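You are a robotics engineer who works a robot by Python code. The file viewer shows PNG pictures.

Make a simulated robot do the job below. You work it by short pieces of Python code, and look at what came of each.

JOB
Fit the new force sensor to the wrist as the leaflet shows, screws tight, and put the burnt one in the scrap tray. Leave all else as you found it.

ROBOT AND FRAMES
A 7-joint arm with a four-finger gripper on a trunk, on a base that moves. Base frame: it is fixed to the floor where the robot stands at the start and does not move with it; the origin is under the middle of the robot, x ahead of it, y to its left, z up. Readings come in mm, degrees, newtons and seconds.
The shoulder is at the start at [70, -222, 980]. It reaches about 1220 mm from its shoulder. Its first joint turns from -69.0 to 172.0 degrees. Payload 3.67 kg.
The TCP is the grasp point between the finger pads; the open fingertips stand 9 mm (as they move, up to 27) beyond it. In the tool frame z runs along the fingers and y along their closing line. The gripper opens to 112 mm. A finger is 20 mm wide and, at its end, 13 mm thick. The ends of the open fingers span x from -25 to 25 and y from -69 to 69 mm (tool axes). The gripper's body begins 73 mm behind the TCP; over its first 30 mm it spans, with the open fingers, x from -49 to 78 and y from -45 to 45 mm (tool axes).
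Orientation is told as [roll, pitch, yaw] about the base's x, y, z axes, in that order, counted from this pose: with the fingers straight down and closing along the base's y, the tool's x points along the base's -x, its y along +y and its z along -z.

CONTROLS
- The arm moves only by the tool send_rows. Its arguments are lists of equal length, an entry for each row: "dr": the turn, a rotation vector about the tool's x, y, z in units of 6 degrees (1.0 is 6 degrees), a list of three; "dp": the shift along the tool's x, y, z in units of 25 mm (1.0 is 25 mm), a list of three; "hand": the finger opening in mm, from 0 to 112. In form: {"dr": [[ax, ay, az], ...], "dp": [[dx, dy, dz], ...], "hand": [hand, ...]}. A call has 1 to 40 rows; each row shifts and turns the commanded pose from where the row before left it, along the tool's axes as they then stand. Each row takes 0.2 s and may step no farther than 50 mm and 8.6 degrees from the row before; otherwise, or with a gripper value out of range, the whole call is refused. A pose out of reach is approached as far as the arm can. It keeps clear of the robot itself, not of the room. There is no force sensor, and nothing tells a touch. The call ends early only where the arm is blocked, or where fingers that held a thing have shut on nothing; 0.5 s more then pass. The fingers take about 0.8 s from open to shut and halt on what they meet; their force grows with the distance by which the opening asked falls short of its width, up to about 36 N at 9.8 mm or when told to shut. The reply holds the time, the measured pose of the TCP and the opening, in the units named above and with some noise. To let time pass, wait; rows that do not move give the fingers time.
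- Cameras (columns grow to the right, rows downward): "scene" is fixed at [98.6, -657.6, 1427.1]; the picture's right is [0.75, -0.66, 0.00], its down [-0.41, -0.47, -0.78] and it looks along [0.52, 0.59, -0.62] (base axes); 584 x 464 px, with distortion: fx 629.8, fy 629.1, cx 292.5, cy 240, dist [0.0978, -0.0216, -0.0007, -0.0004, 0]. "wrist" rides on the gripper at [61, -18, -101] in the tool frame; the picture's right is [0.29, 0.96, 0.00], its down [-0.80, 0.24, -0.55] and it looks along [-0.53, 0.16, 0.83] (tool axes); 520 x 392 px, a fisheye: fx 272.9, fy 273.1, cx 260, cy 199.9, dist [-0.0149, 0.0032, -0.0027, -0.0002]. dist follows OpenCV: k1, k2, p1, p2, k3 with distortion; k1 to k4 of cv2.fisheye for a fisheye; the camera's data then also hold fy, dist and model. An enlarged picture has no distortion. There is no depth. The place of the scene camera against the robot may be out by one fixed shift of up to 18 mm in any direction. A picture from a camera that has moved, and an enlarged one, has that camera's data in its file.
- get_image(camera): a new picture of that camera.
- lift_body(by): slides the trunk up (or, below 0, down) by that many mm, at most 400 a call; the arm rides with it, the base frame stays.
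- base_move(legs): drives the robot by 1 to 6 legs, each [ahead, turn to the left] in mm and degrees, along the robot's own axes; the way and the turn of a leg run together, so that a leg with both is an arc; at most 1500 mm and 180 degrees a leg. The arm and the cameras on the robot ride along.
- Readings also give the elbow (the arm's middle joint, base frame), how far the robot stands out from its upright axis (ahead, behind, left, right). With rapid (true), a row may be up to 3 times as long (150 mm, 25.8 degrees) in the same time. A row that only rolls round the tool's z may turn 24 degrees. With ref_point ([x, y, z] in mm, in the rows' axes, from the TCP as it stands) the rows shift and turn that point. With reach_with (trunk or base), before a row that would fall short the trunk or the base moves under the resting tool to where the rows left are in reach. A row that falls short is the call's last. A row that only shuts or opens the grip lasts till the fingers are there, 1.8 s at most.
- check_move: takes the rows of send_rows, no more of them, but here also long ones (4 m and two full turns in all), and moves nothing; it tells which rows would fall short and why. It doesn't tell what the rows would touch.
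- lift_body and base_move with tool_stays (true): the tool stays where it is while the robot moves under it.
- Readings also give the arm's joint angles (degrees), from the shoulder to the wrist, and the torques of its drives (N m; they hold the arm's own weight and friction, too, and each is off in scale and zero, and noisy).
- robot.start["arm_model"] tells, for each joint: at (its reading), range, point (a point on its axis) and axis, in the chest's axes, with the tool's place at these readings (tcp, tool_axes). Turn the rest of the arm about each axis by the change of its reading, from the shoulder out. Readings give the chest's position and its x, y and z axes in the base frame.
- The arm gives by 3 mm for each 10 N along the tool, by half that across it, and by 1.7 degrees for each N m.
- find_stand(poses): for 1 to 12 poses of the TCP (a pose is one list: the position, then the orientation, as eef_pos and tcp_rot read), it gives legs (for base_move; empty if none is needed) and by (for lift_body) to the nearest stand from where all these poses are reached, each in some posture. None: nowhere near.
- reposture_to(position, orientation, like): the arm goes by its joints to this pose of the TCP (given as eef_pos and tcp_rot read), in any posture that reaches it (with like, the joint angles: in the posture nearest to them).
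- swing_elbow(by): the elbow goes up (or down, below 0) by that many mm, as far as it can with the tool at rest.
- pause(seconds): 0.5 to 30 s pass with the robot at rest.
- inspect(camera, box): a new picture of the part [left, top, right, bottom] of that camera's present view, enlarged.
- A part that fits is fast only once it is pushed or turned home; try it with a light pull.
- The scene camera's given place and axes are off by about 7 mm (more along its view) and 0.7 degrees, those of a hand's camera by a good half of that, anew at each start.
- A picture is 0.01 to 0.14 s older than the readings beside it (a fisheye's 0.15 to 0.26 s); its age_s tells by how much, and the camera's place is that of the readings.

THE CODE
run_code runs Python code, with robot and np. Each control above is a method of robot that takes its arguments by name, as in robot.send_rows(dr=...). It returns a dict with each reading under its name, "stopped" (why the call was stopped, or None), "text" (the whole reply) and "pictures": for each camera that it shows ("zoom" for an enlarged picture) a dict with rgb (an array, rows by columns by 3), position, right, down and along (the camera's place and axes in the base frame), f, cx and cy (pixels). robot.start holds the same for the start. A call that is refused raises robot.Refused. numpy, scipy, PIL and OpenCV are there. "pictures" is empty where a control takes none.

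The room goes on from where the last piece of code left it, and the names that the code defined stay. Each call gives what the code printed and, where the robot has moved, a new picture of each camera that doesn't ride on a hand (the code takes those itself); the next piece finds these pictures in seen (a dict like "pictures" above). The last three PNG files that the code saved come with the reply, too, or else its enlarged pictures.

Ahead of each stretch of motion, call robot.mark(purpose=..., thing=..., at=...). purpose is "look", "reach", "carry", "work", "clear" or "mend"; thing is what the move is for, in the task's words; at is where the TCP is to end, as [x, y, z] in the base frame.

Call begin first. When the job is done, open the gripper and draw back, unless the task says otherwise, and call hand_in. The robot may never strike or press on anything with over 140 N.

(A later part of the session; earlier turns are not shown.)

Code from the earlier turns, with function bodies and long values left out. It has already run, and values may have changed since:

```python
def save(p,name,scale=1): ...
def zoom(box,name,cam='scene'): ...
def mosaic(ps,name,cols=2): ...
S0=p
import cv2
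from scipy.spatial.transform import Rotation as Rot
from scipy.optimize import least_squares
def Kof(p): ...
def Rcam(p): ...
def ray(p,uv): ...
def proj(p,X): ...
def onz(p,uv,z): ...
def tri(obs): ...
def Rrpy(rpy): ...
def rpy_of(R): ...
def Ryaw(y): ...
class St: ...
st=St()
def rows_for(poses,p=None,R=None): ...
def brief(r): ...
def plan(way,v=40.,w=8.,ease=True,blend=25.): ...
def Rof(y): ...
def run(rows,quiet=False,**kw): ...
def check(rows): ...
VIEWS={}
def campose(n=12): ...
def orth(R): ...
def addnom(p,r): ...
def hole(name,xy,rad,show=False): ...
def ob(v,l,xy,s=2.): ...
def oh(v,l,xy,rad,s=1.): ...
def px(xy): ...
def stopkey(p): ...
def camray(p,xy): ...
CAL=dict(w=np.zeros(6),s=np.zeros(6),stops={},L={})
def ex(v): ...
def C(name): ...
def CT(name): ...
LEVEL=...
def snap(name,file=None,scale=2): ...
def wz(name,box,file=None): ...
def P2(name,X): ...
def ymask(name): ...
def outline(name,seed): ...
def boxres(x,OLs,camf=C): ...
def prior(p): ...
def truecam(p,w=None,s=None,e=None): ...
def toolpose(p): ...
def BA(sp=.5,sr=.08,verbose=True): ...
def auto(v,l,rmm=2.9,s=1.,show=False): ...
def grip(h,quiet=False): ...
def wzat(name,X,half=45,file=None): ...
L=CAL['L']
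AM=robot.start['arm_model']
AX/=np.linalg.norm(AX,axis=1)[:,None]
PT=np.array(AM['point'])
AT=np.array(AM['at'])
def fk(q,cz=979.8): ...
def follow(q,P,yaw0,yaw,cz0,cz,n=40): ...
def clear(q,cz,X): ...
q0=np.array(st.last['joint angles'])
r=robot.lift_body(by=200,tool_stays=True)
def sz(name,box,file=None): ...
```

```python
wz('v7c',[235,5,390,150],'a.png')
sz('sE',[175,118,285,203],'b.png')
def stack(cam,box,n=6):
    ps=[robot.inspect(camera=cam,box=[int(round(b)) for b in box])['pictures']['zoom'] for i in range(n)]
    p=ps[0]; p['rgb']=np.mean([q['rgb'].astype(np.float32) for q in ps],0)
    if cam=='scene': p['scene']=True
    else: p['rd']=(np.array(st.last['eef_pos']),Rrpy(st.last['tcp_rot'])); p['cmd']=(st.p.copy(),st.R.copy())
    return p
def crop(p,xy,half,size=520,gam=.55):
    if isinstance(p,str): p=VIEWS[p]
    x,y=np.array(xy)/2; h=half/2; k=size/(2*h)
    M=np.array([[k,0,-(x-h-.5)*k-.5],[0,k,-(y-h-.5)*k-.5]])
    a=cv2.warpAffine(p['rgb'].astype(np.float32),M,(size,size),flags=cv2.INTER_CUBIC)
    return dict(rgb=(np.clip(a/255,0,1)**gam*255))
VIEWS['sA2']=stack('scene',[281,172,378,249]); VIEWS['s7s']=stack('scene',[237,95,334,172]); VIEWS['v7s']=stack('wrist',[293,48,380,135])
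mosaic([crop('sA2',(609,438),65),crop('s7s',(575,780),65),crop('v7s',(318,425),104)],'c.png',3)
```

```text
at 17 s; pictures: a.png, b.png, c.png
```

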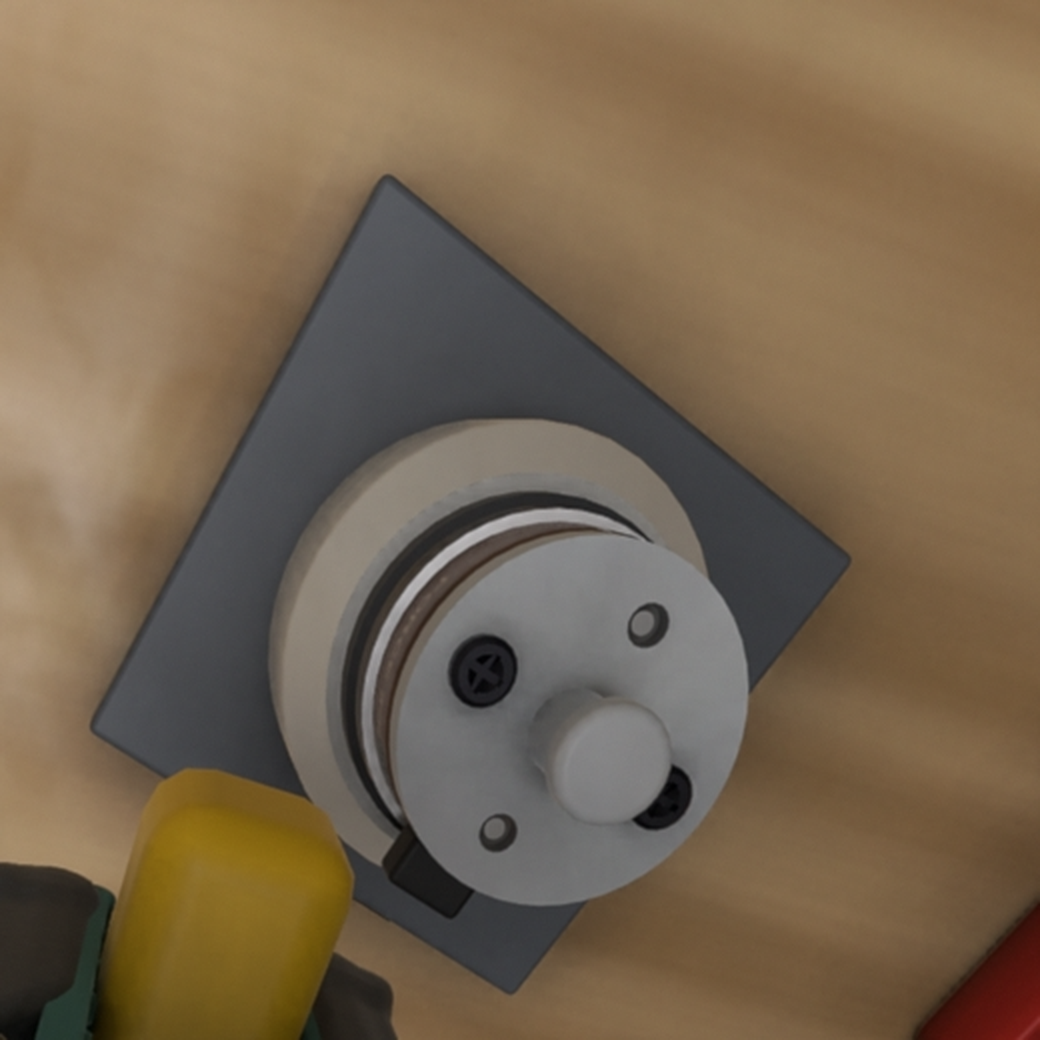

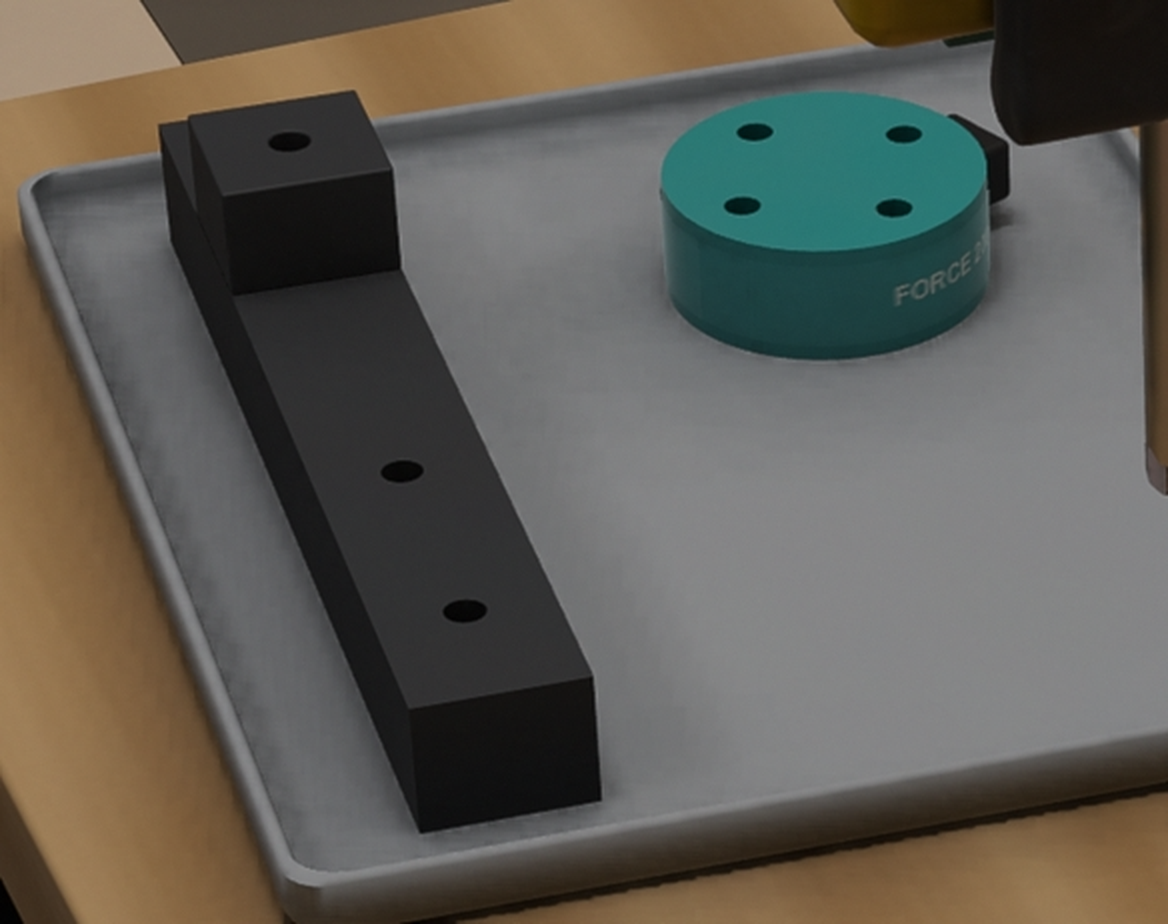

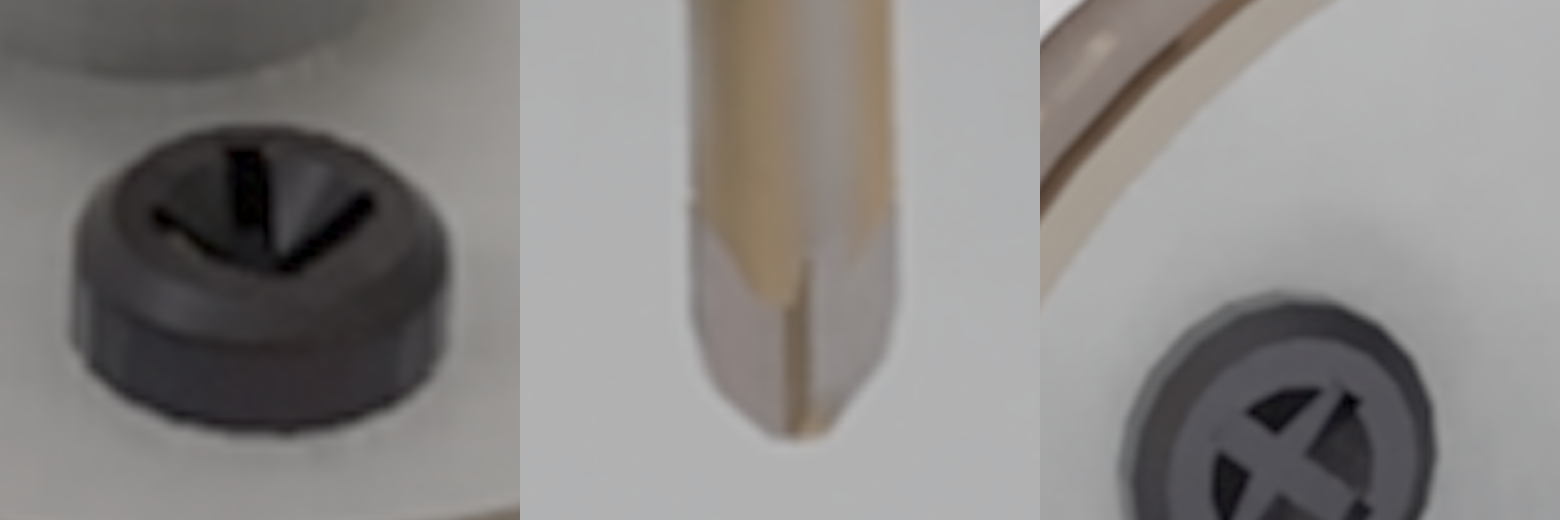

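```python
ob('v7a','pF',(337.5,800.5),1.5);ob('v7a','pB',(610.5,422.5),1.5)
for l,xy,r in(('nP',(449,538),12),('nL',(444,611),11),('nR',(529,598),11),('nO',(520,665),10),('h1',(716,911),7),('h2',(807,941),7),('hD',(502,856),9)): oh('v7b',l,xy,r)
for l,xy,r in(('nP',(903,133),18),('nL',(754,131),18),('nR',(893,208),18),('nO',(742,205),18),('h1',(402,471),21),('h2',(465,611),22),('hD',(289,141),22)): oh('sE',l,xy,r)
ob('sE','rkA',(159,125));ob('sE','bkA',(188,116));ob('sE','bkB',(224,195));ob('sE','rkC',(411,709));ob('sE','rkD',(593,676))
ob('v7b','rkC',(857,981));ob('v7b','rkD',(858,927));ob('v7b','bkB',(548,898));ob('v7b','lf2',(452,10))
ob('v7c','bs1',(92,728),4);ob('v7c','bs2',(388,177),4);ob('v7c','bs3',(511,994),4);ob('v7c','bs4',(851,561),4);ob('sC','bs4',(1067,720),4)
LEVEL[2].append('hD');LEVEL[4].append('bs4')
BA()
L=CAL['L']; CEN=(L['pF']+L['pB'])/2; u=(L['pB']-L['pF']); print(np.linalg.norm(u)); u[2]=0; u/=np.linalg.norm(u); vv=np.array([-u[1],u[0],0]); ANG=np.degrees(np.arctan2(u[1],u[0])); print(CEN,ANG)
print('S1 top',tri([(C('v7a'),px((640,737))),(C('sA'),px((609.5,425)))]),CEN-19*vv)
print('knob',tri([(C('v7a'),px((546,673))),(C('sA'),px((589,175)))]))
for z in (4,5,6): print(onz(C('v7a'),px((315,511)),CEN[2]+z),CEN+19*vv)
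```

```text
v7b (449, 538) [449.9 538.4] 12.8 27.0
v7b (444, 611) [445.  611.3] 11.8 24.6
v7b (529, 598) [529.7 598.9] 12.4 24.3
v7b (520, 665) [521.3 666.1] 11.5 22.1
v7b (716, 911) [716.7 911.1] 9.6 15.5
v7b (807, 941) [806.8 941.1] 9.5 14.2
v7b (502, 856) [502.9 856.3] 10.8 21.3
sE (903, 133) [903.9 134.5] 16.7 35.4
sE (754, 131) [754.9 132.2] 16.8 35.5
sE (893, 208) [894.1 208.3] 17.4 35.7
sE (742, 205) [742.3 206. ] 17.3 36.1
sE (402, 471) [402.1 471.6] 21.4 41.9
sE (465, 611) [465.  611.3] 22.4 43.7
sE (289, 141) [289.4 142.1] 18.9 42.6
cost 22.5 n 93 w [ 2.93  1.67 -3.51 -0.22  0.01 -0.31] +- [0.59 0.34 1.08 0.09 0.1  0.12] 
s [ -6.98  15.06 -18.15  -0.03  -0.34  -0.57] +- [2.68 2.35 2.92 0.12 0.13 0.14] g [24.69  4.91 34.59 22.37]
v1a rd [ 0.17 -0.02  0.09] [ 0.04 -0.05  0.04] cam [-0.33  0.99  0.21] [-0.03 -0.04  0.07] cmd [ 1.37  0.58 -1.01] [-0.02  0.08  0.04]
v2b rd [ 0.91 -1.19  0.43] [ 0.01  0.03 -0.15] cam [ 0.53  1.06 -0.62] [-0.01 -0.05 -0.11] cmd [ 1.01 -0.39 -0.37] [ 0.08 -0.32 -0.05]
v4b rd [ 0.31 -1.04  0.44] [ 0.03 -0.06  0.03] cam [-1.05  0.79  0.09] [-0.05  0.02 -0.02] cmd [-0.54 -0.8   0.3 ] [-0.01 -0.15  0.01]
v6b rd [-0.69 -0.11 -0.92] [ 0.03 -0.02  0.06] cam [-1.05  0.71  0.5 ] [ 0.    0.18 -0.05] cmd [-0.74 -0.47 -0.66] [-0.01 -0.12  0.04]
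v7a rd [ 0.63 -0.77  0.23] [-0.13 -0.07  0.03] cam [-0.18  1.18 -0.64] [ 0.13  0.04 -0.03] cmd [-0.37  0.13  0.53] [-0.03  0.21 -0.07]
nO [711.88 204.37 825.15] [0.44 0.51 1.07]
nP [749.65 206.06 825.18] [0.52 0.57 1.08]
nR [731.62 186.36 825.14] [0.48 0.54 1.07]
nL [729.92 224.09 825.15] [0.48 0.54 1.08]
h2 [595.97 126.33 826.82] [0.37 0.43 1.07]
h1 [613.07 167.79 826.83] [0.37 0.43 1.07]
rkA [648.5  292.7  826.79] [0.42 0.52 1.07]
rkB [676.   281.46 826.78] [0.44 0.54 1.08]
rkA0 [648.76 292.7  803.11] [0.49 0.55 1.54]
rkC [572.84 109.14 826.72] [0.43 0.49 1.08]
rkD [600.37  97.76 826.78] [0.43 0.51 1.07]
bkA [635.19 260.5  846.52] [0.42 0.49 1.09]
bkB [624.28 233.31 846.52] [0.38 0.46 1.08]
lf1 [898.09 259.12 810.74] [1.22 1.12 1.29]
lf2 [859.05 132.31 810.75] [1.05 1.   1.29]
lf3 [921.34 112.52 924.11] [1.16 1.14 1.24]
lf4 [881.58 -15.36 924.1 ] [1.18 1.21 1.24]
pF [ 582.52 -128.28  910.2 ] [0.73 0.65 1.14]
pB [ 614.03 -149.45  910.18] [0.77 0.71 1.15]
bs1 [585.19 -53.06 812.03] [0.84 0.84 1.23]
bs2 [ 682.9  -119.16  812.04] [1.04 0.93 1.24]
bs3 [ 513.55 -158.93  812.04] [1.   0.99 1.23]
hD [643.44 241.54 846.53] [0.53 0.73 1.09]
bs4 [ 612.08 -224.27  812.07] [1.17 1.12 1.24]
37.96196304678352
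[ 598.27 -138.86  910.19] -33.89849863188858
S1 top (array([ 587.76, -154.7 ,  914.3 ]), [0.24, 0.24]) [ 587.68 -154.63  910.19]
knob (array([ 598.65, -138.58,  935.12]), [0.16, 0.16])
[ 608.84 -123.04  914.19] [ 608.87 -123.09  910.19]
[ 609.   -122.82  915.19] [ 608.87 -123.09  910.19]
[ 609.16 -122.6   916.19] [ 608.87 -123.09  910.19]
at 17 s; pictures: none, as the robot has not moved
```

```python
wz('v7d',[165,50,335,285],'a.png')
def edges_h(name,y,x0,x1,chan='rb'):
    a=VIEWS[name]['rgb'].astype(np.float32); a=cv2.resize(a,None,fx=2,fy=2,interpolation=cv2.INTER_CUBIC)
    row=a[y-3:y+3,x0:x1].mean(0); g=np.linalg.norm(np.diff(row,axis=0),axis=1); m=len(g)//2
    def pk(lo,hi):
        i=lo+np.argmax(g[lo:hi]); i=min(max(i,2),len(g)-3); w=g[i-2:i+3]**2; return x0+1+(w*np.arange(i-2,i+3)).sum()/w.sum()
    return pk(0,m-8),pk(m+8,len(g))
sh=[]
for y in (440,480,580,620,660,700,740,770):
    c=int(571+(y-420)*.022); l,r_=edges_h('s7s',y,c-36,c+36); sh.append(((l+r_)/2,y)); print(y,round(l,1),round(r_,1),round((l+r_)/2,1))
P,R=toolpose('v7a')
for z in (20,50,80,90,95): print(z,P2('s7s',P+R@[0,0,z]))
def boxres2(c,R,OLs,camf,h=(41.7,8.8,9.6),r=4.8):
    h=np.array(h); cor=np.array([[i,j,k] for i in(-1,1) for j in(-1,1) for k in(-1,1)])*(h-r)@R.T+c; out=[]
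    for n,pts in OLs.items():
        q=camf(n)
        for a in np.radians(np.arange(0,360,6)):
            u=np.array([np.cos(a),np.sin(a)]); s=pts[np.argmax(pts@u)]; t=np.array([-u[1],u[0]])
            d=ray(q,px([s-50*t,s+50*t,s+50*u])); nn=np.cross(d[0],d[1]); nn/=np.linalg.norm(nn); nn*=np.sign(nn@d[2])
            out.append(((cor-q['position'])@nn).max()+r)
    return np.array(out)
def ymask(name):
    a=VIEWS[name]['rgb'].astype(np.float32); a=cv2.resize(a,None,fx=2,fy=2,interpolation=cv2.INTER_CUBIC)
    y=(a[...,0]-a[...,2]); m=((y>22)&(a[...,2]/(a[...,0]+1)<.45)).astype(np.uint8)
    return m
def inhand(n):
    m=ymask(n); ref=np.zeros_like(m)
    cor=np.array([[i,j,k] for i in(-1,1) for j in(-1,1) for k in(-1,1)])*[43,10,10]+[-.8,0,7.6]
    cv2.fillConvexPoly(ref,cv2.convexHull(((proj(CT(n),cor)+.5)*2).astype(np.int32)),1)
    m=cv2.morphologyEx(m*ref,cv2.MORPH_OPEN,np.ones((5,5),np.uint8)); pts=np.argwhere(m)[:,::-1]+.5; pts=pts[cv2.convexHull(pts.astype(np.float32),returnPoints=False)[:,0]]
    so=least_squares(lambda x:np.r_[boxres2(x[:3],ex([0,x[3],x[4]]),{n:pts},CT)],[-.8,0,7.6,0,0],loss='soft_l1',f_scale=.2); print(n,so.x,np.std(so.fun)); return so.x
for n in ('v4a','v5a','v6a','v7d'): inhand(n)
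```

```text
440 546.2 599.2 572.7
480 546.9 599.8 573.4
580 549.2 600.9 575.1
620 549.6 601.5 575.5
660 550.8 602.4 576.6
700 551.1 602.9 577.0
740 552.1 603.4 577.7
770 552.0 604.7 578.4
20 [569.49 234.82]
50 [571.2  476.53]
80 [572.84 707.87]
90 [573.37 782.78]
95 [573.63 819.85]
v4a [-1.14 -1.37  8.42 -0.03 -0.34] 0.11555567352932088
v5a [-0.52 -0.05  8.41  0.75 -0.01] 0.16667600163356275
v6a [-0.58  0.02  8.38  0.51 -0.16] 0.14884395971347156
v7d [-0.41  0.48  6.14 -2.44 -0.76] 0.4839707227918525
at 17 s; pictures: a.png
```

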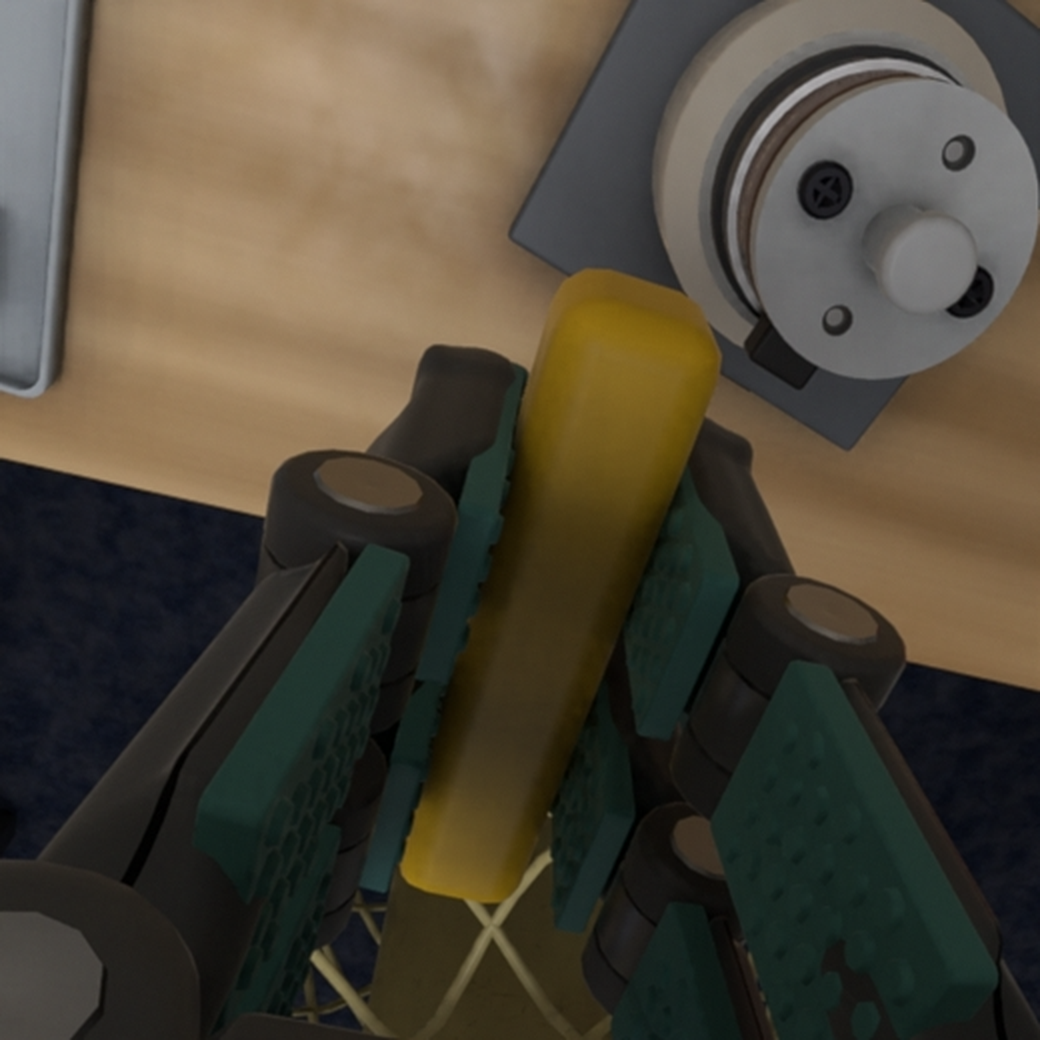

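```python
TIP=np.array([.55,0,95.2])
S1=CEN-19*vv+[0,0,4.1]; S2=CEN+19*vv+[0,0,4.1]
def tcp_for(X,yaw,off=None): return np.array(X,float)-Rof(yaw)@(TIP if off is None else np.array(off,float))
Y0=ANG-180
t=tcp_for(S1+[0,0,3],Y0)
robot.mark(purpose='reach',thing='first screw, with the screwdriver',at=t.tolist())
run(plan([(t+[0,0,30],Y0,None),(t,Y0,None)],v=22,blend=14))
def sview(name,box=(281,172,378,249),n=3):
    VIEWS[name]=stack('scene',box,n); return VIEWS[name]
def marked(name,pts,xy,half,size=520,gam=.55):
    c=crop(name,xy,half,size,gam); a=np.ascontiguousarray(c['rgb'].astype(np.uint8))
    for X,col in pts:
        q=(P2(name,X)-np.array(xy)+half)*size/(2*half); cv2.drawMarker(a,(int(q[0]),int(q[1])),col,cv2.MARKER_CROSS,9,1)
    return dict(rgb=a)
snap('v8','a.png'); sview('s8'); P,R=toolpose('v8'); print(P+R@TIP-S1)
mosaic([marked('s8',[(S1,(0,255,0)),(P+R@TIP,(255,0,0)),(P+R@(TIP-[0,0,10]),(255,0,0))],(609,400),110,880)],'b.png',1)
wz('v8a',[165,50,335,285],'c.png');
```

```text
t 18.9 pos [589.3, -153.7, 1012.5] rot [0.2, 0.1, 146.1] gap 17.2 stop None 
  q [142.3, 30.9, 32.8, 125.3, 119.5, 51.1, 94.8] tq [32.41, -11.62, 11.74, -9.04, 0.12, -0.34, 0.1] elbow [373.4, -473.4, 1522.1] chest [-0.6, -0.2, 1181.0]
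  cmd [ 587.22 -154.33 1012.49] -213.9
[1.24 1.42 3.16]
at 19 s; pictures: scene, a.png, b.png, c.png
```

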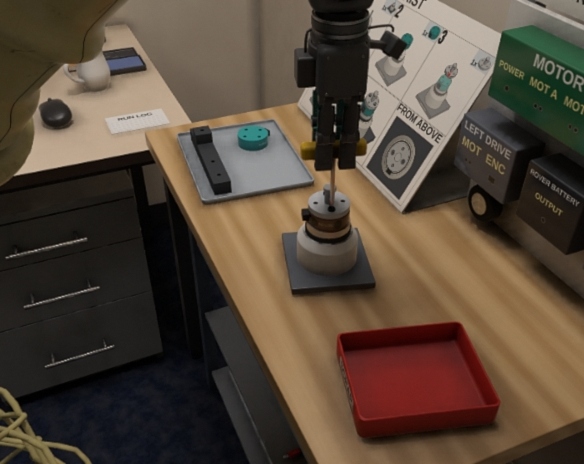

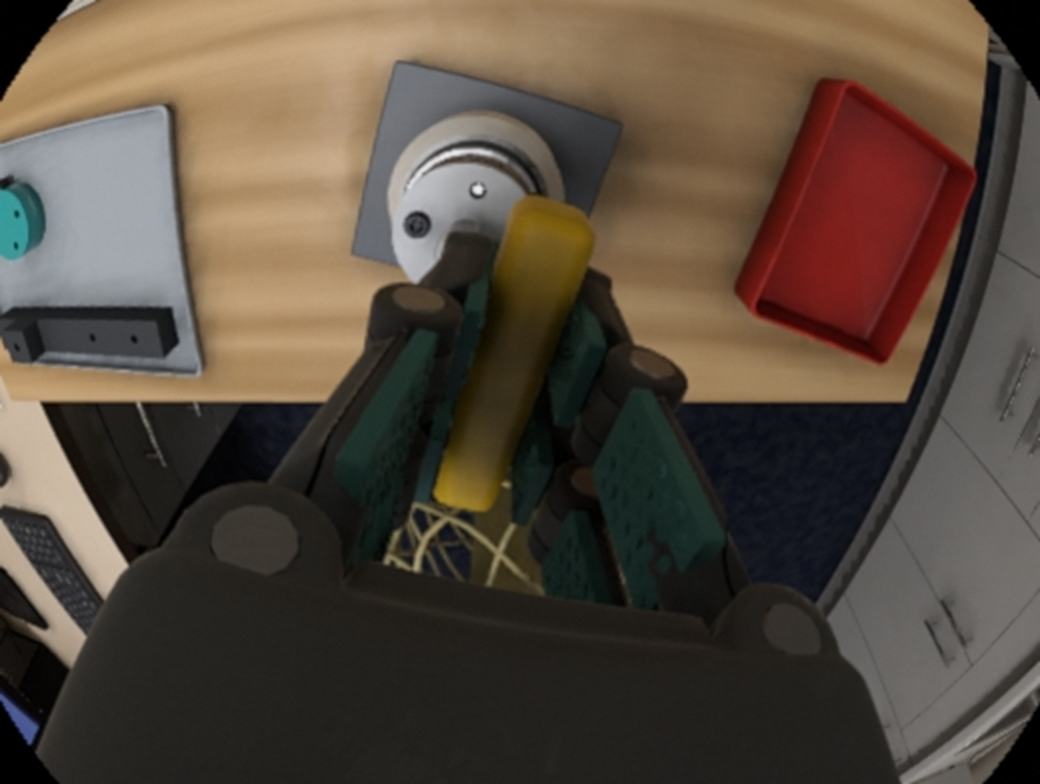

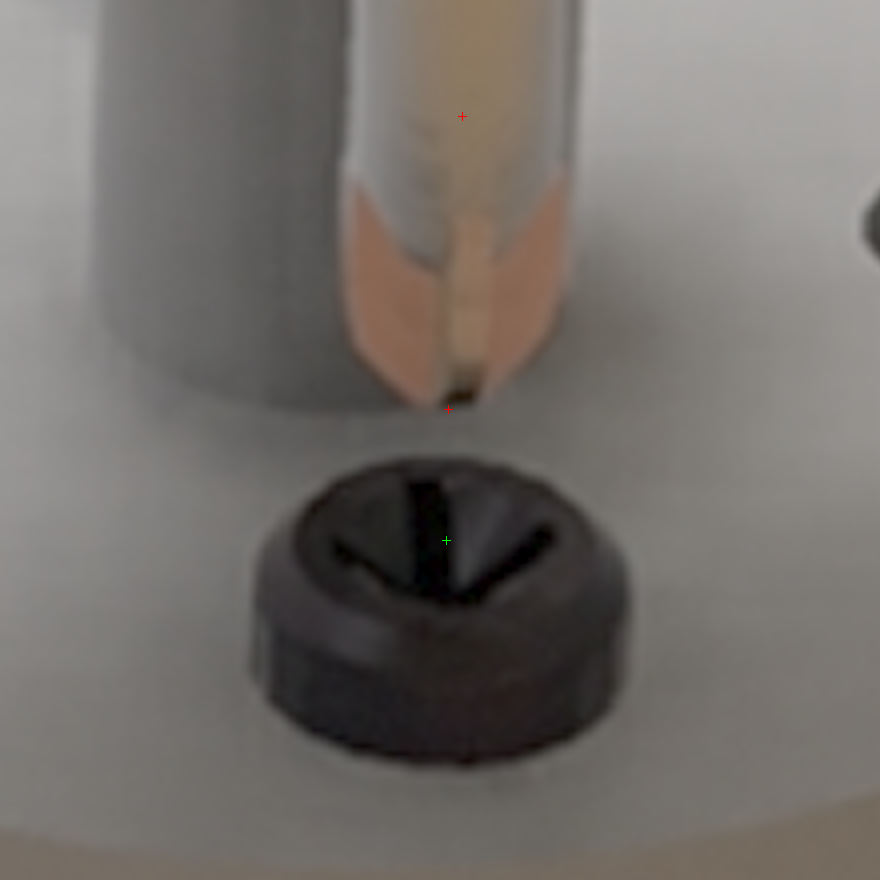

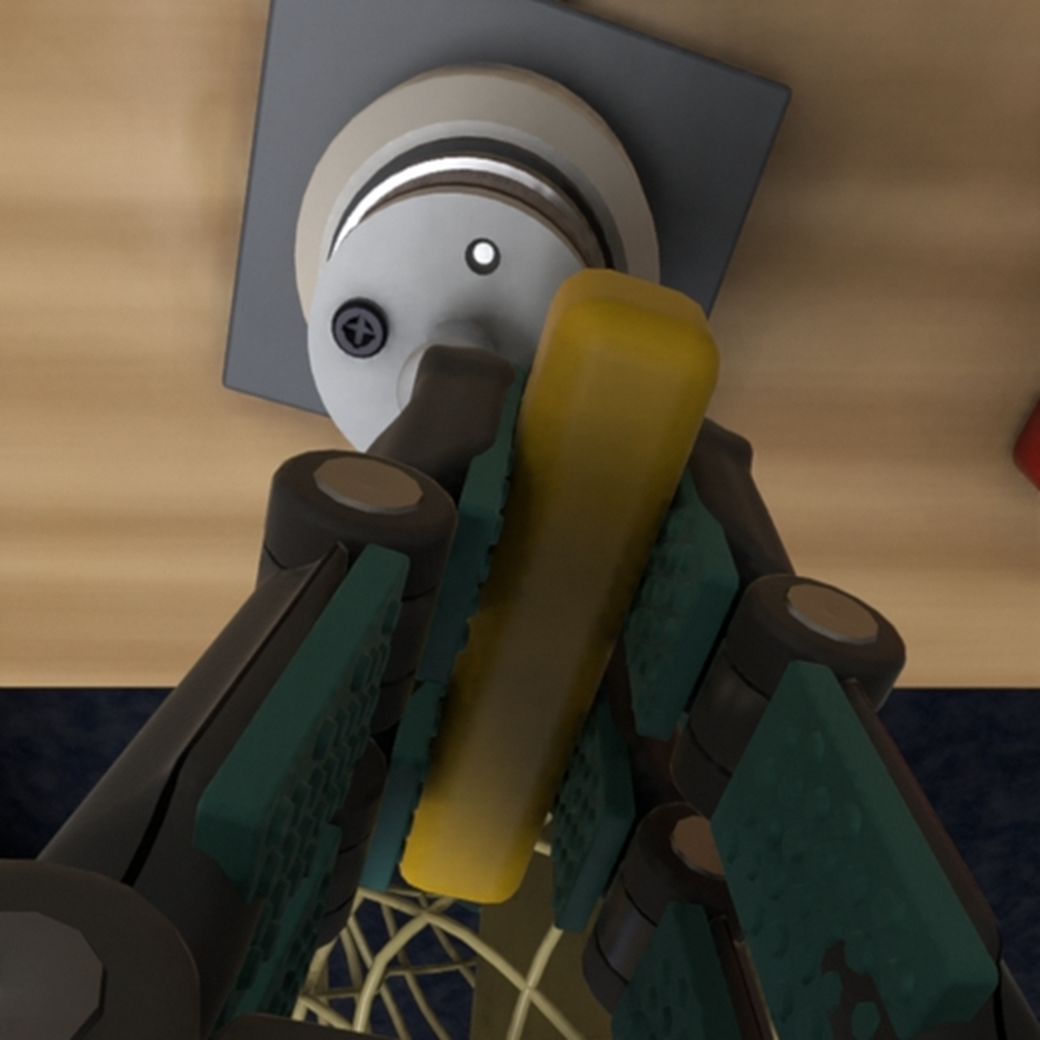

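```python
wz('v8b',[185,62,272,149],'a.png'); wz('v8c',[0,125,100,215],'b.png')
def circfit(name,X,rmm,search=1.2,sign=0,arc=(0,360),n=72,it=3,camf=None,free_r=True,up=(0,0,1)):
    """fit a level circle near X to image edges; returns centre (same z), radius, rms, pixel centre"""
    q=(camf or C)(name); g=cv2.GaussianBlur(VIEWS[name]['rgb'].astype(np.float32),(0,0),.6); g=np.sqrt(g+4)
    X=np.array(X,float); r=rmm; a=np.radians(np.linspace(*arc,n,endpoint=False)); U=np.c_[np.cos(a),np.sin(a),0*a]
    for k in range(it):
        s=np.linspace(-search,search,61); pts=X+U[:,None,:]*(r+s)[None,:,None]; uv=proj(q,pts.reshape(-1,3)).reshape(n,61,2).astype(np.float32)
        v=cv2.remap(g,uv[...,0],uv[...,1],cv2.INTER_CUBIC,borderMode=cv2.BORDER_REPLICATE); d=np.gradient(cv2.GaussianBlur(v,(7,1),1.5),axis=1)
        m=np.linalg.norm(d,axis=2) if sign==0 else sign*d.sum(2); i=m.argmax(1); ok=(i>1)&(i<59)&(m.max(1)>.25*np.median(m.max(1)))
        E=pts[np.arange(n),i][ok]
        so=least_squares(lambda x:np.r_[np.linalg.norm(E[:,:2]-x[:2],axis=1)-(x[2] if free_r else rmm),(x[2]-rmm)*.2],[X[0],X[1],r],loss='cauchy',f_scale=.15 if k else .4)
        X[:2]=so.x[:2]; r=so.x[2]; search=max(.5,search*.55)
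    return X,r,float(np.median(np.abs(so.fun))),(proj(q,X)+.5)*2
def oc(v,l,X,rmm,s=1.,**kw):
    c=circfit(v,X,rmm,**kw); print(v,l,c); ob(v,l,c[3],s); return c
for v in ('v7s','v8b','sA2'): print(v,circfit(v,CEN,29,2.))
oc('v8b','pB',CAL['L']['pB'],3.1,sign=1)
print(circfit('v7s',CAL['L']['pB'],3.1,sign=1),circfit('v7s',CAL['L']['pF'],3.1,sign=1))
for l in ('h1','h2','hD'): auto('v8c',l)
ob('v8a','bs1',(224,385),4);ob('v8a','bs4',(790,92),4)
BA(verbose=['pF','pB'])
def upd():
    global CEN,u,vv,ANG,S1,S2,L
    L=CAL['L']; CEN=(L['pF']+L['pB'])/2; u=(L['pB']-L['pF']); u[2]=0; u/=np.linalg.norm(u); vv=np.array([-u[1],u[0],0]); ANG=np.degrees(np.arctan2(u[1],u[0])); S1=CEN-19*vv+[0,0,4.1]; S2=CEN+19*vv+[0,0,4.1]; print(CEN,ANG)
upd(); P,R=toolpose('v8b'); print(P+R@TIP-S1)
```

```text
v7s (array([ 598.8 , -138.37,  910.19]), np.float64(29.70621746126937), 0.23169009937541318, array([463.81, 613.49]))
v8b (array([ 598.73, -138.9 ,  910.19]), np.float64(29.612216982565254), 0.14827365190226516, array([599.17, 703.37]))
sA2 (array([ 598.24, -138.88,  910.19]), np.float64(28.927384610813643), 0.05093858380130456, array([580.68, 358.76]))
v8b pB (array([ 614.16, -148.92,  910.18]), np.float64(3.2762925743641285), 0.020297884728582183, array([656.21, 456.97]))
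(array([ 614.01, -149.49,  910.18]), np.float64(3.2583878703972653), 0.03337192791629873, array([610.69, 423.26])) (array([ 582.43, -128.21,  910.2 ]), np.float64(3.268449288106306), 0.034412484800440346, array([337.18, 801.09]))
v8c h1 [612.3 555. ] off mm 0.32
v8c h2 [795.3 569.7] off mm 0.45
v8c hD [191.6 562.4] off mm 0.1
cost 22.9 n 99 w [ 2.9   1.7  -3.45 -0.21  0.   -0.32] +- [0.58 0.32 1.07 0.08 0.1  0.1 ] 
s [ -6.06  15.88 -18.24  -0.04  -0.35  -0.59] +- [2.27 1.76 2.84 0.11 0.11 0.13] g [24.67  4.91 34.57 22.37]
v1a rd [ 0.14 -0.03  0.12] [ 0.04 -0.06  0.03] cam [-0.37  0.99  0.25] [-0.03 -0.04  0.07] cmd [ 1.34  0.57 -0.98] [-0.02  0.07  0.03]
v2b rd [ 0.91 -1.19  0.44] [ 0.01  0.03 -0.16] cam [ 0.53  1.06 -0.62] [-0.01 -0.04 -0.11] cmd [ 1.01 -0.39 -0.36] [ 0.08 -0.32 -0.06]
v4b rd [ 0.33 -1.04  0.36] [ 0.03 -0.05  0.03] cam [-1.04  0.8   0.02] [-0.04  0.03 -0.02] cmd [-0.52 -0.8   0.23] [-0.01 -0.15  0.01]
v6b rd [-0.7  -0.11 -0.93] [ 0.03 -0.02  0.06] cam [-1.05  0.71  0.5 ] [ 0.    0.18 -0.05] cmd [-0.75 -0.47 -0.67] [-0.01 -0.11  0.04]
v7a rd [ 0.59 -0.94  0.29] [-0.14 -0.07  0.04] cam [-0.22  1.01 -0.58] [ 0.13  0.04 -0.02] cmd [-0.41 -0.04  0.59] [-0.04  0.21 -0.06]
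v8b rd [ 0.81 -0.9  -0.18] [-0.06 -0.02 -0.02] cam [-1.08  1.77  0.19] [0.08 0.04 0.02] cmd [-1.27 -1.52 -0.19] [ 0.16 -0.05 -0.02]
pF [ 582.64 -127.96  910.44] [0.56 0.43 1.07]
pB [ 614.12 -149.08  910.43] [0.59 0.43 1.07]
[ 598.38 -138.52  910.44] -33.85670493501498
[1.06 0.92 2.94]
at 19 s; pictures: a.png, b.png
```

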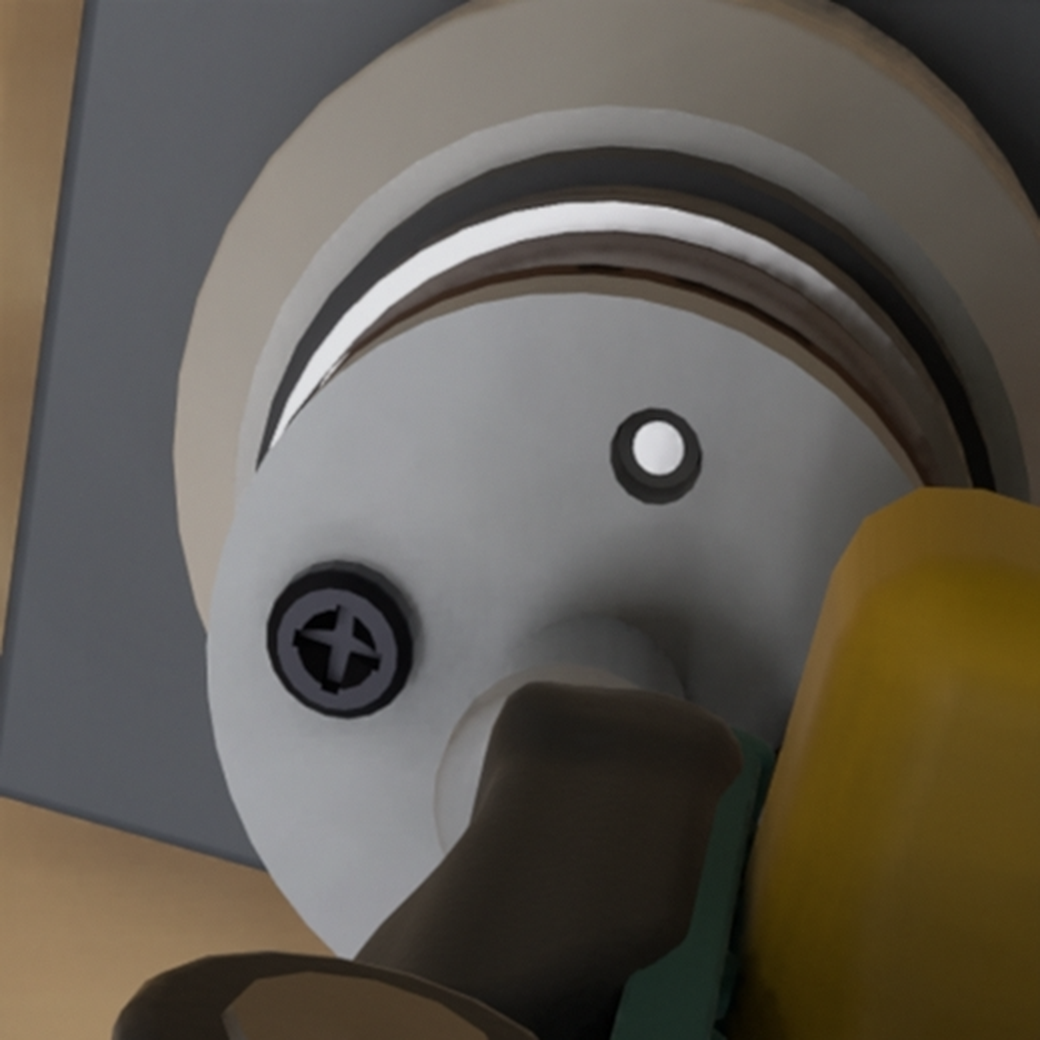

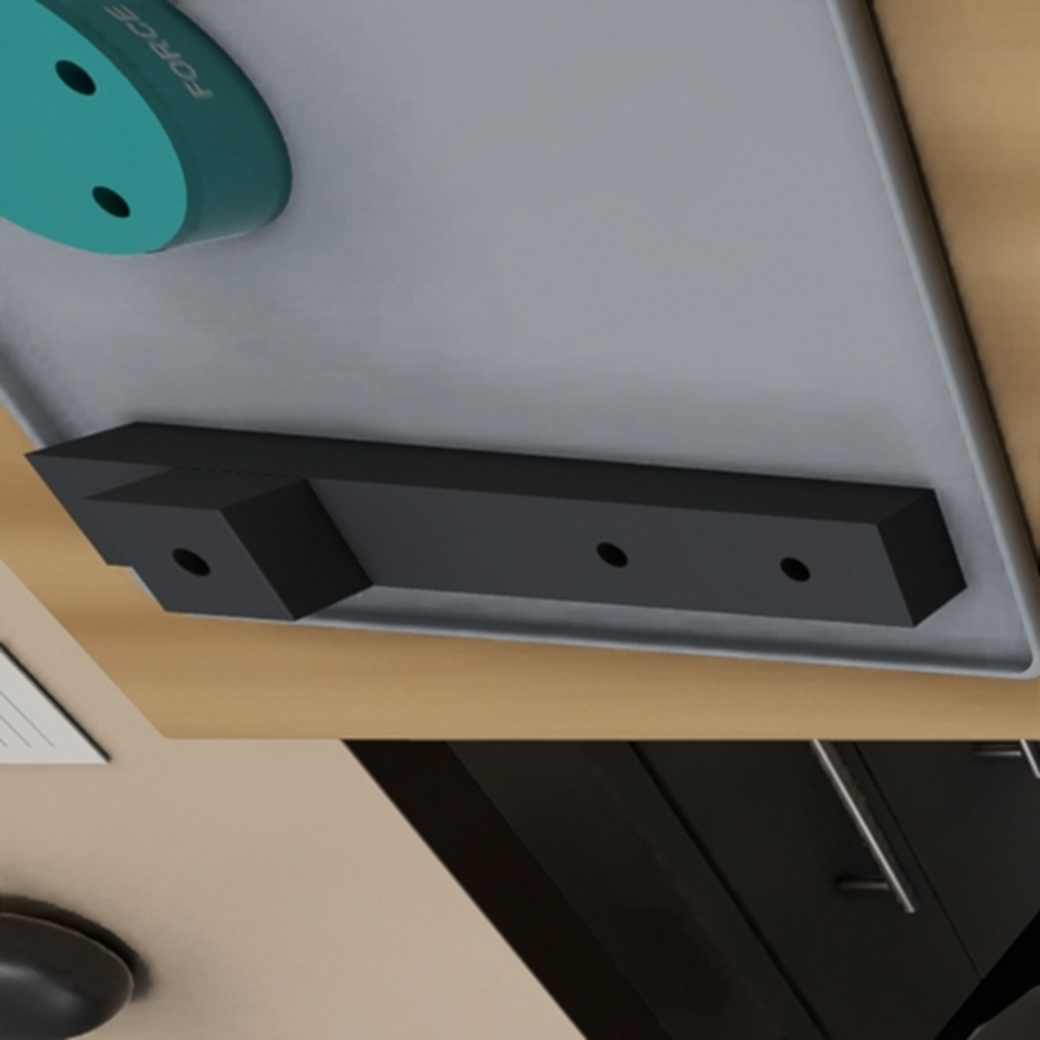

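```python
t=st.p+[-1.25,-.8,-8]
robot.mark(purpose='work',thing='first screw',at=t.tolist())
run([(st.p+[-1.25,-.8,-1.5],st.yaw,0),(t+[0,0,3.5],st.yaw,0),(t,st.yaw,0)])
def look(n,X=None,file='b.png',half=110):
    snap('v'+n); sview('s'+n); P,R=toolpose('v'+n); X=S1 if X is None else X; print('tip-X',P+R@TIP-X,'pose-cmd',P-st.p,rpy_of(R))
    c=marked('s'+n,[(X,(0,255,0)),(P+R@TIP,(255,0,0)),(P+R@(TIP-[0,0,10]),(255,0,0))],P2('s'+n,X)-[0,25],half,660)
    if file: mosaic([c],file,1)
    return c
look('9');
```

```text
t 19.8 pos [587.4, -155.6, 1005.2] rot [0.2, 0.1, 146.1] gap 17.2 stop None 
  q [141.9, 30.8, 32.4, 125.6, 118.8, 50.3, 95.2] tq [30.87, -12.71, 11.19, -8.65, 0.25, -0.74, 0.13] elbow [373.8, -472.9, 1522.9] chest [-0.4, -0.6, 1181.0]
  cmd [ 585.97 -155.13 1004.49] -213.9
tip-X [ 0.01 -0.76 -4.24] pose-cmd [1.38 0.6  1.01] [  0.11   0.08 146.09]
at 20 s; pictures: scene, b.png
```

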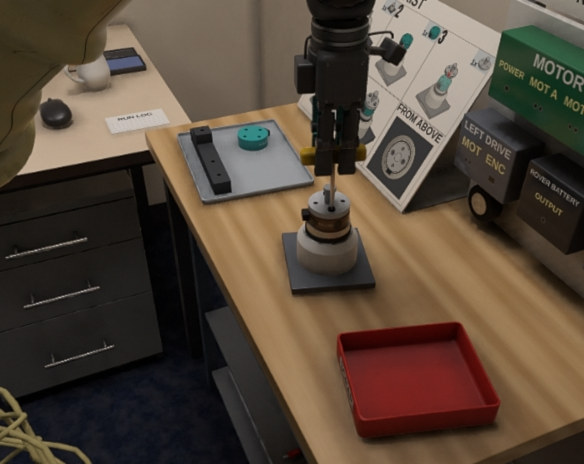

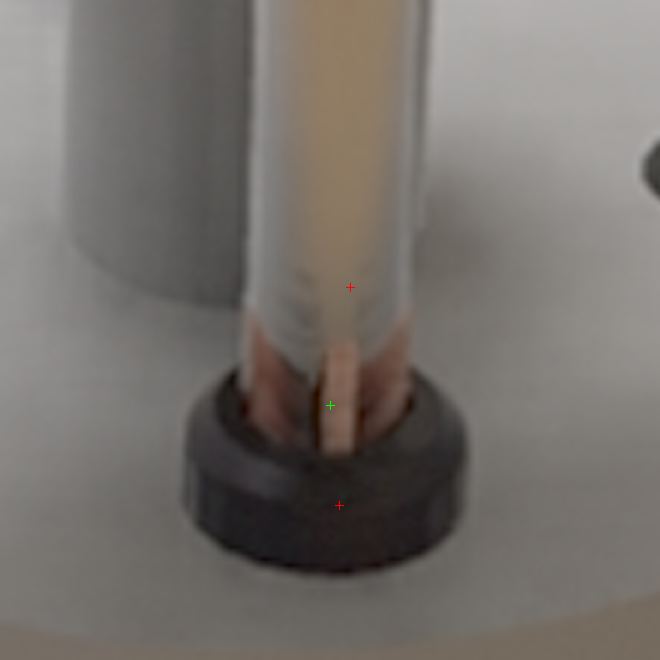

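```python
def roll(angles,quiet=False):
    """turn about the bit's axis; angles are yaw steps (+ = anticlockwise from above)"""
    ref=[float(TIP[0]),float(TIP[1]),0.]
    r=robot.send_rows(dr=[[0,0,-a/6] for a in angles],dp=[[0,0,0]]*len(angles),hand=[st.hand]*len(angles),ref_point=ref)
    X=st.p+st.R@ref; st.yaw+=sum(angles); st.R=Rof(st.yaw); st.p=X-st.R@ref; st.last=r
    if r['stopped']: print('STOPPED',r['text'])
    if not quiet: brief(r); print('  cmd',st.p,round(st.yaw,2))
    return r
run([(st.p+[0,0,-4],st.yaw,0)])
roll([5,8,10,11,11])
look('10');save(VIEWS['s10'],'a.png',2)
```

```text
t 20.2 pos [587.2, -155.5, 1005.2] rot [0.2, 0.3, 146.1] gap 17.2 stop None 
  q [141.9, 30.7, 32.3, 125.6, 118.7, 50.3, 95.3] tq [25.12, -13.0, 7.87, -6.63, 0.0, -0.81, 0.2] elbow [374.3, -469.9, 1520.0] chest [-0.3, -0.2, 1180.9]
  cmd [ 585.97 -155.13 1000.49] -213.9
t 21.7 pos [587.1, -156.5, 1005.9] rot [0.4, 0.6, -169.1] gap 17.2 stop None 
  q [137.6, 36.1, 38.6, 125.9, 113.0, 56.2, 54.6] tq [25.24, -13.48, 9.72, -6.02, 0.66, -0.62, 0.18] elbow [382.3, -509.0, 1480.5] chest [-0.3, -0.6, 1180.7]
  cmd [ 585.89 -155.54 1000.49] -168.9
tip-X [ 0.65 -1.63 -3.86] pose-cmd [ 1.07 -0.15  5.38] [   0.31    0.52 -169.11]
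at 22 s; pictures: scene, b.png, a.png
```

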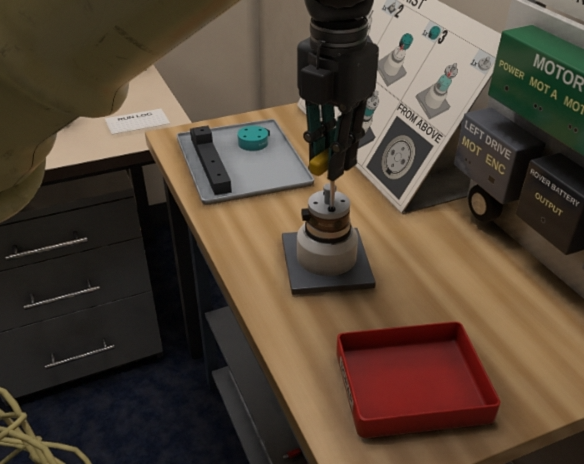

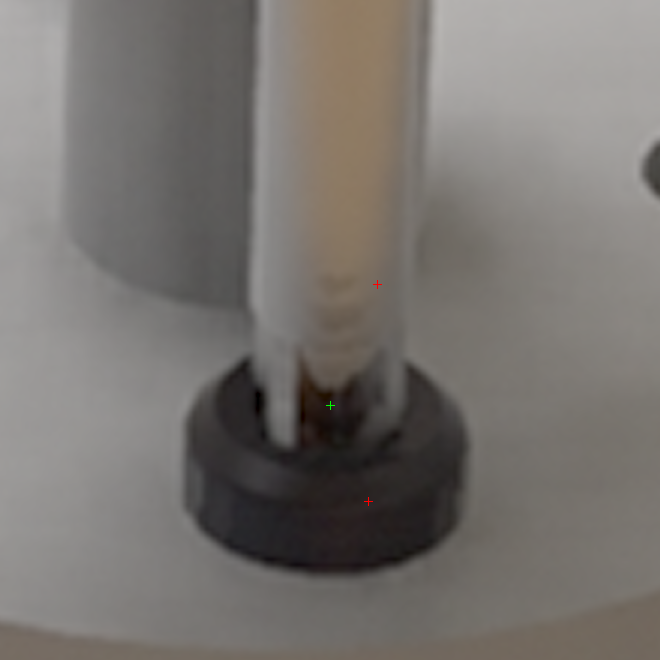

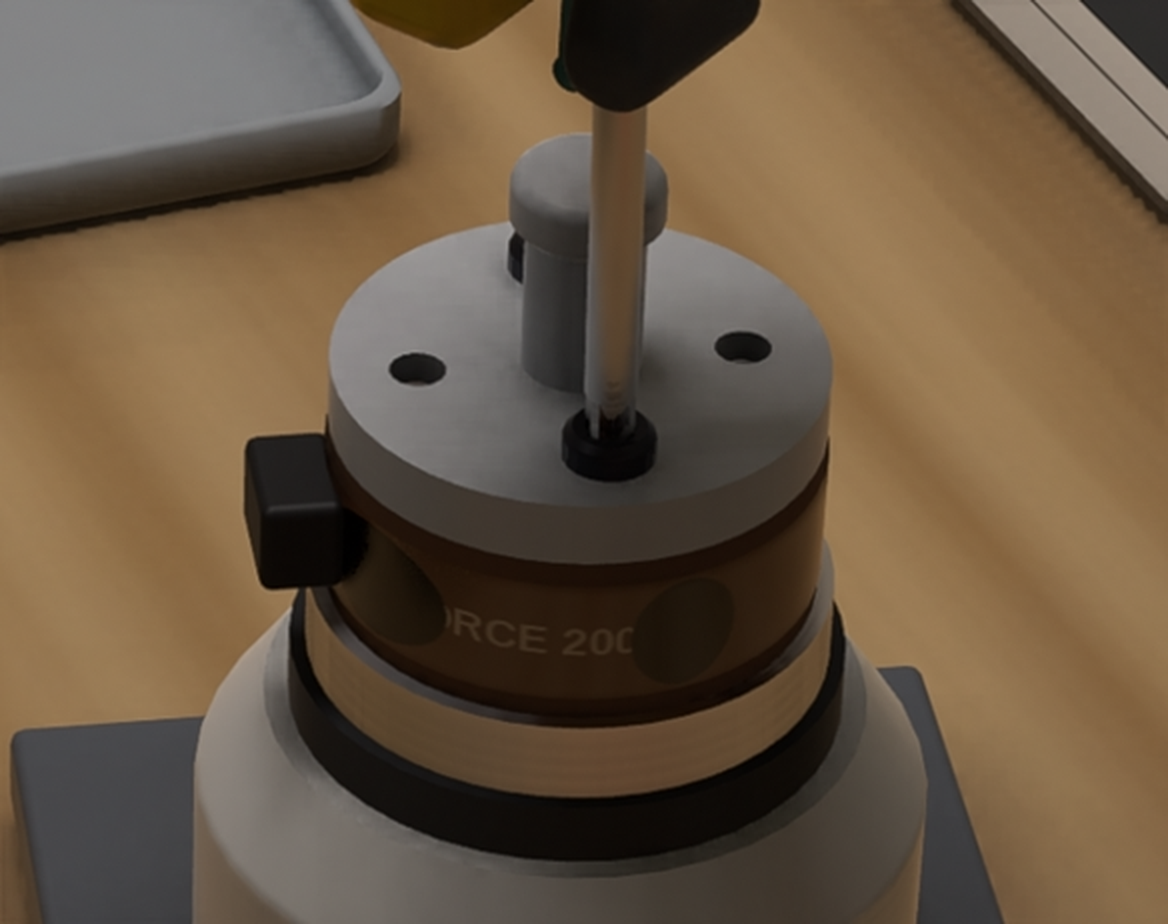

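```python
try:
    roll([10,18,22,22,22,22,22,20,14,8])
except robot.Refused as e: print(e)
look('11');save(VIEWS['v11'],'a.png',2)
```

```text
t 24.1 pos [589.1, -155.6, 1005.9] rot [-0.2, -0.8, 10.9] gap 17.2 stop None 
  q [123.6, 46.0, 56.6, 125.8, 103.8, 70.7, -120.1] tq [25.41, -13.09, 10.77, -3.1, 1.24, -0.61, 0.3] elbow [400.5, -573.6, 1378.7] chest [-1.2, 0.8, 1180.0]
  cmd [ 586.97 -155.33 1000.49] 11.1
tip-X [ 2.47 -1.42 -3.79] pose-cmd [ 2.4  -0.2   5.45] [-0.22 -0.84 10.92]
at 24 s; pictures: scene, b.png, a.png
```

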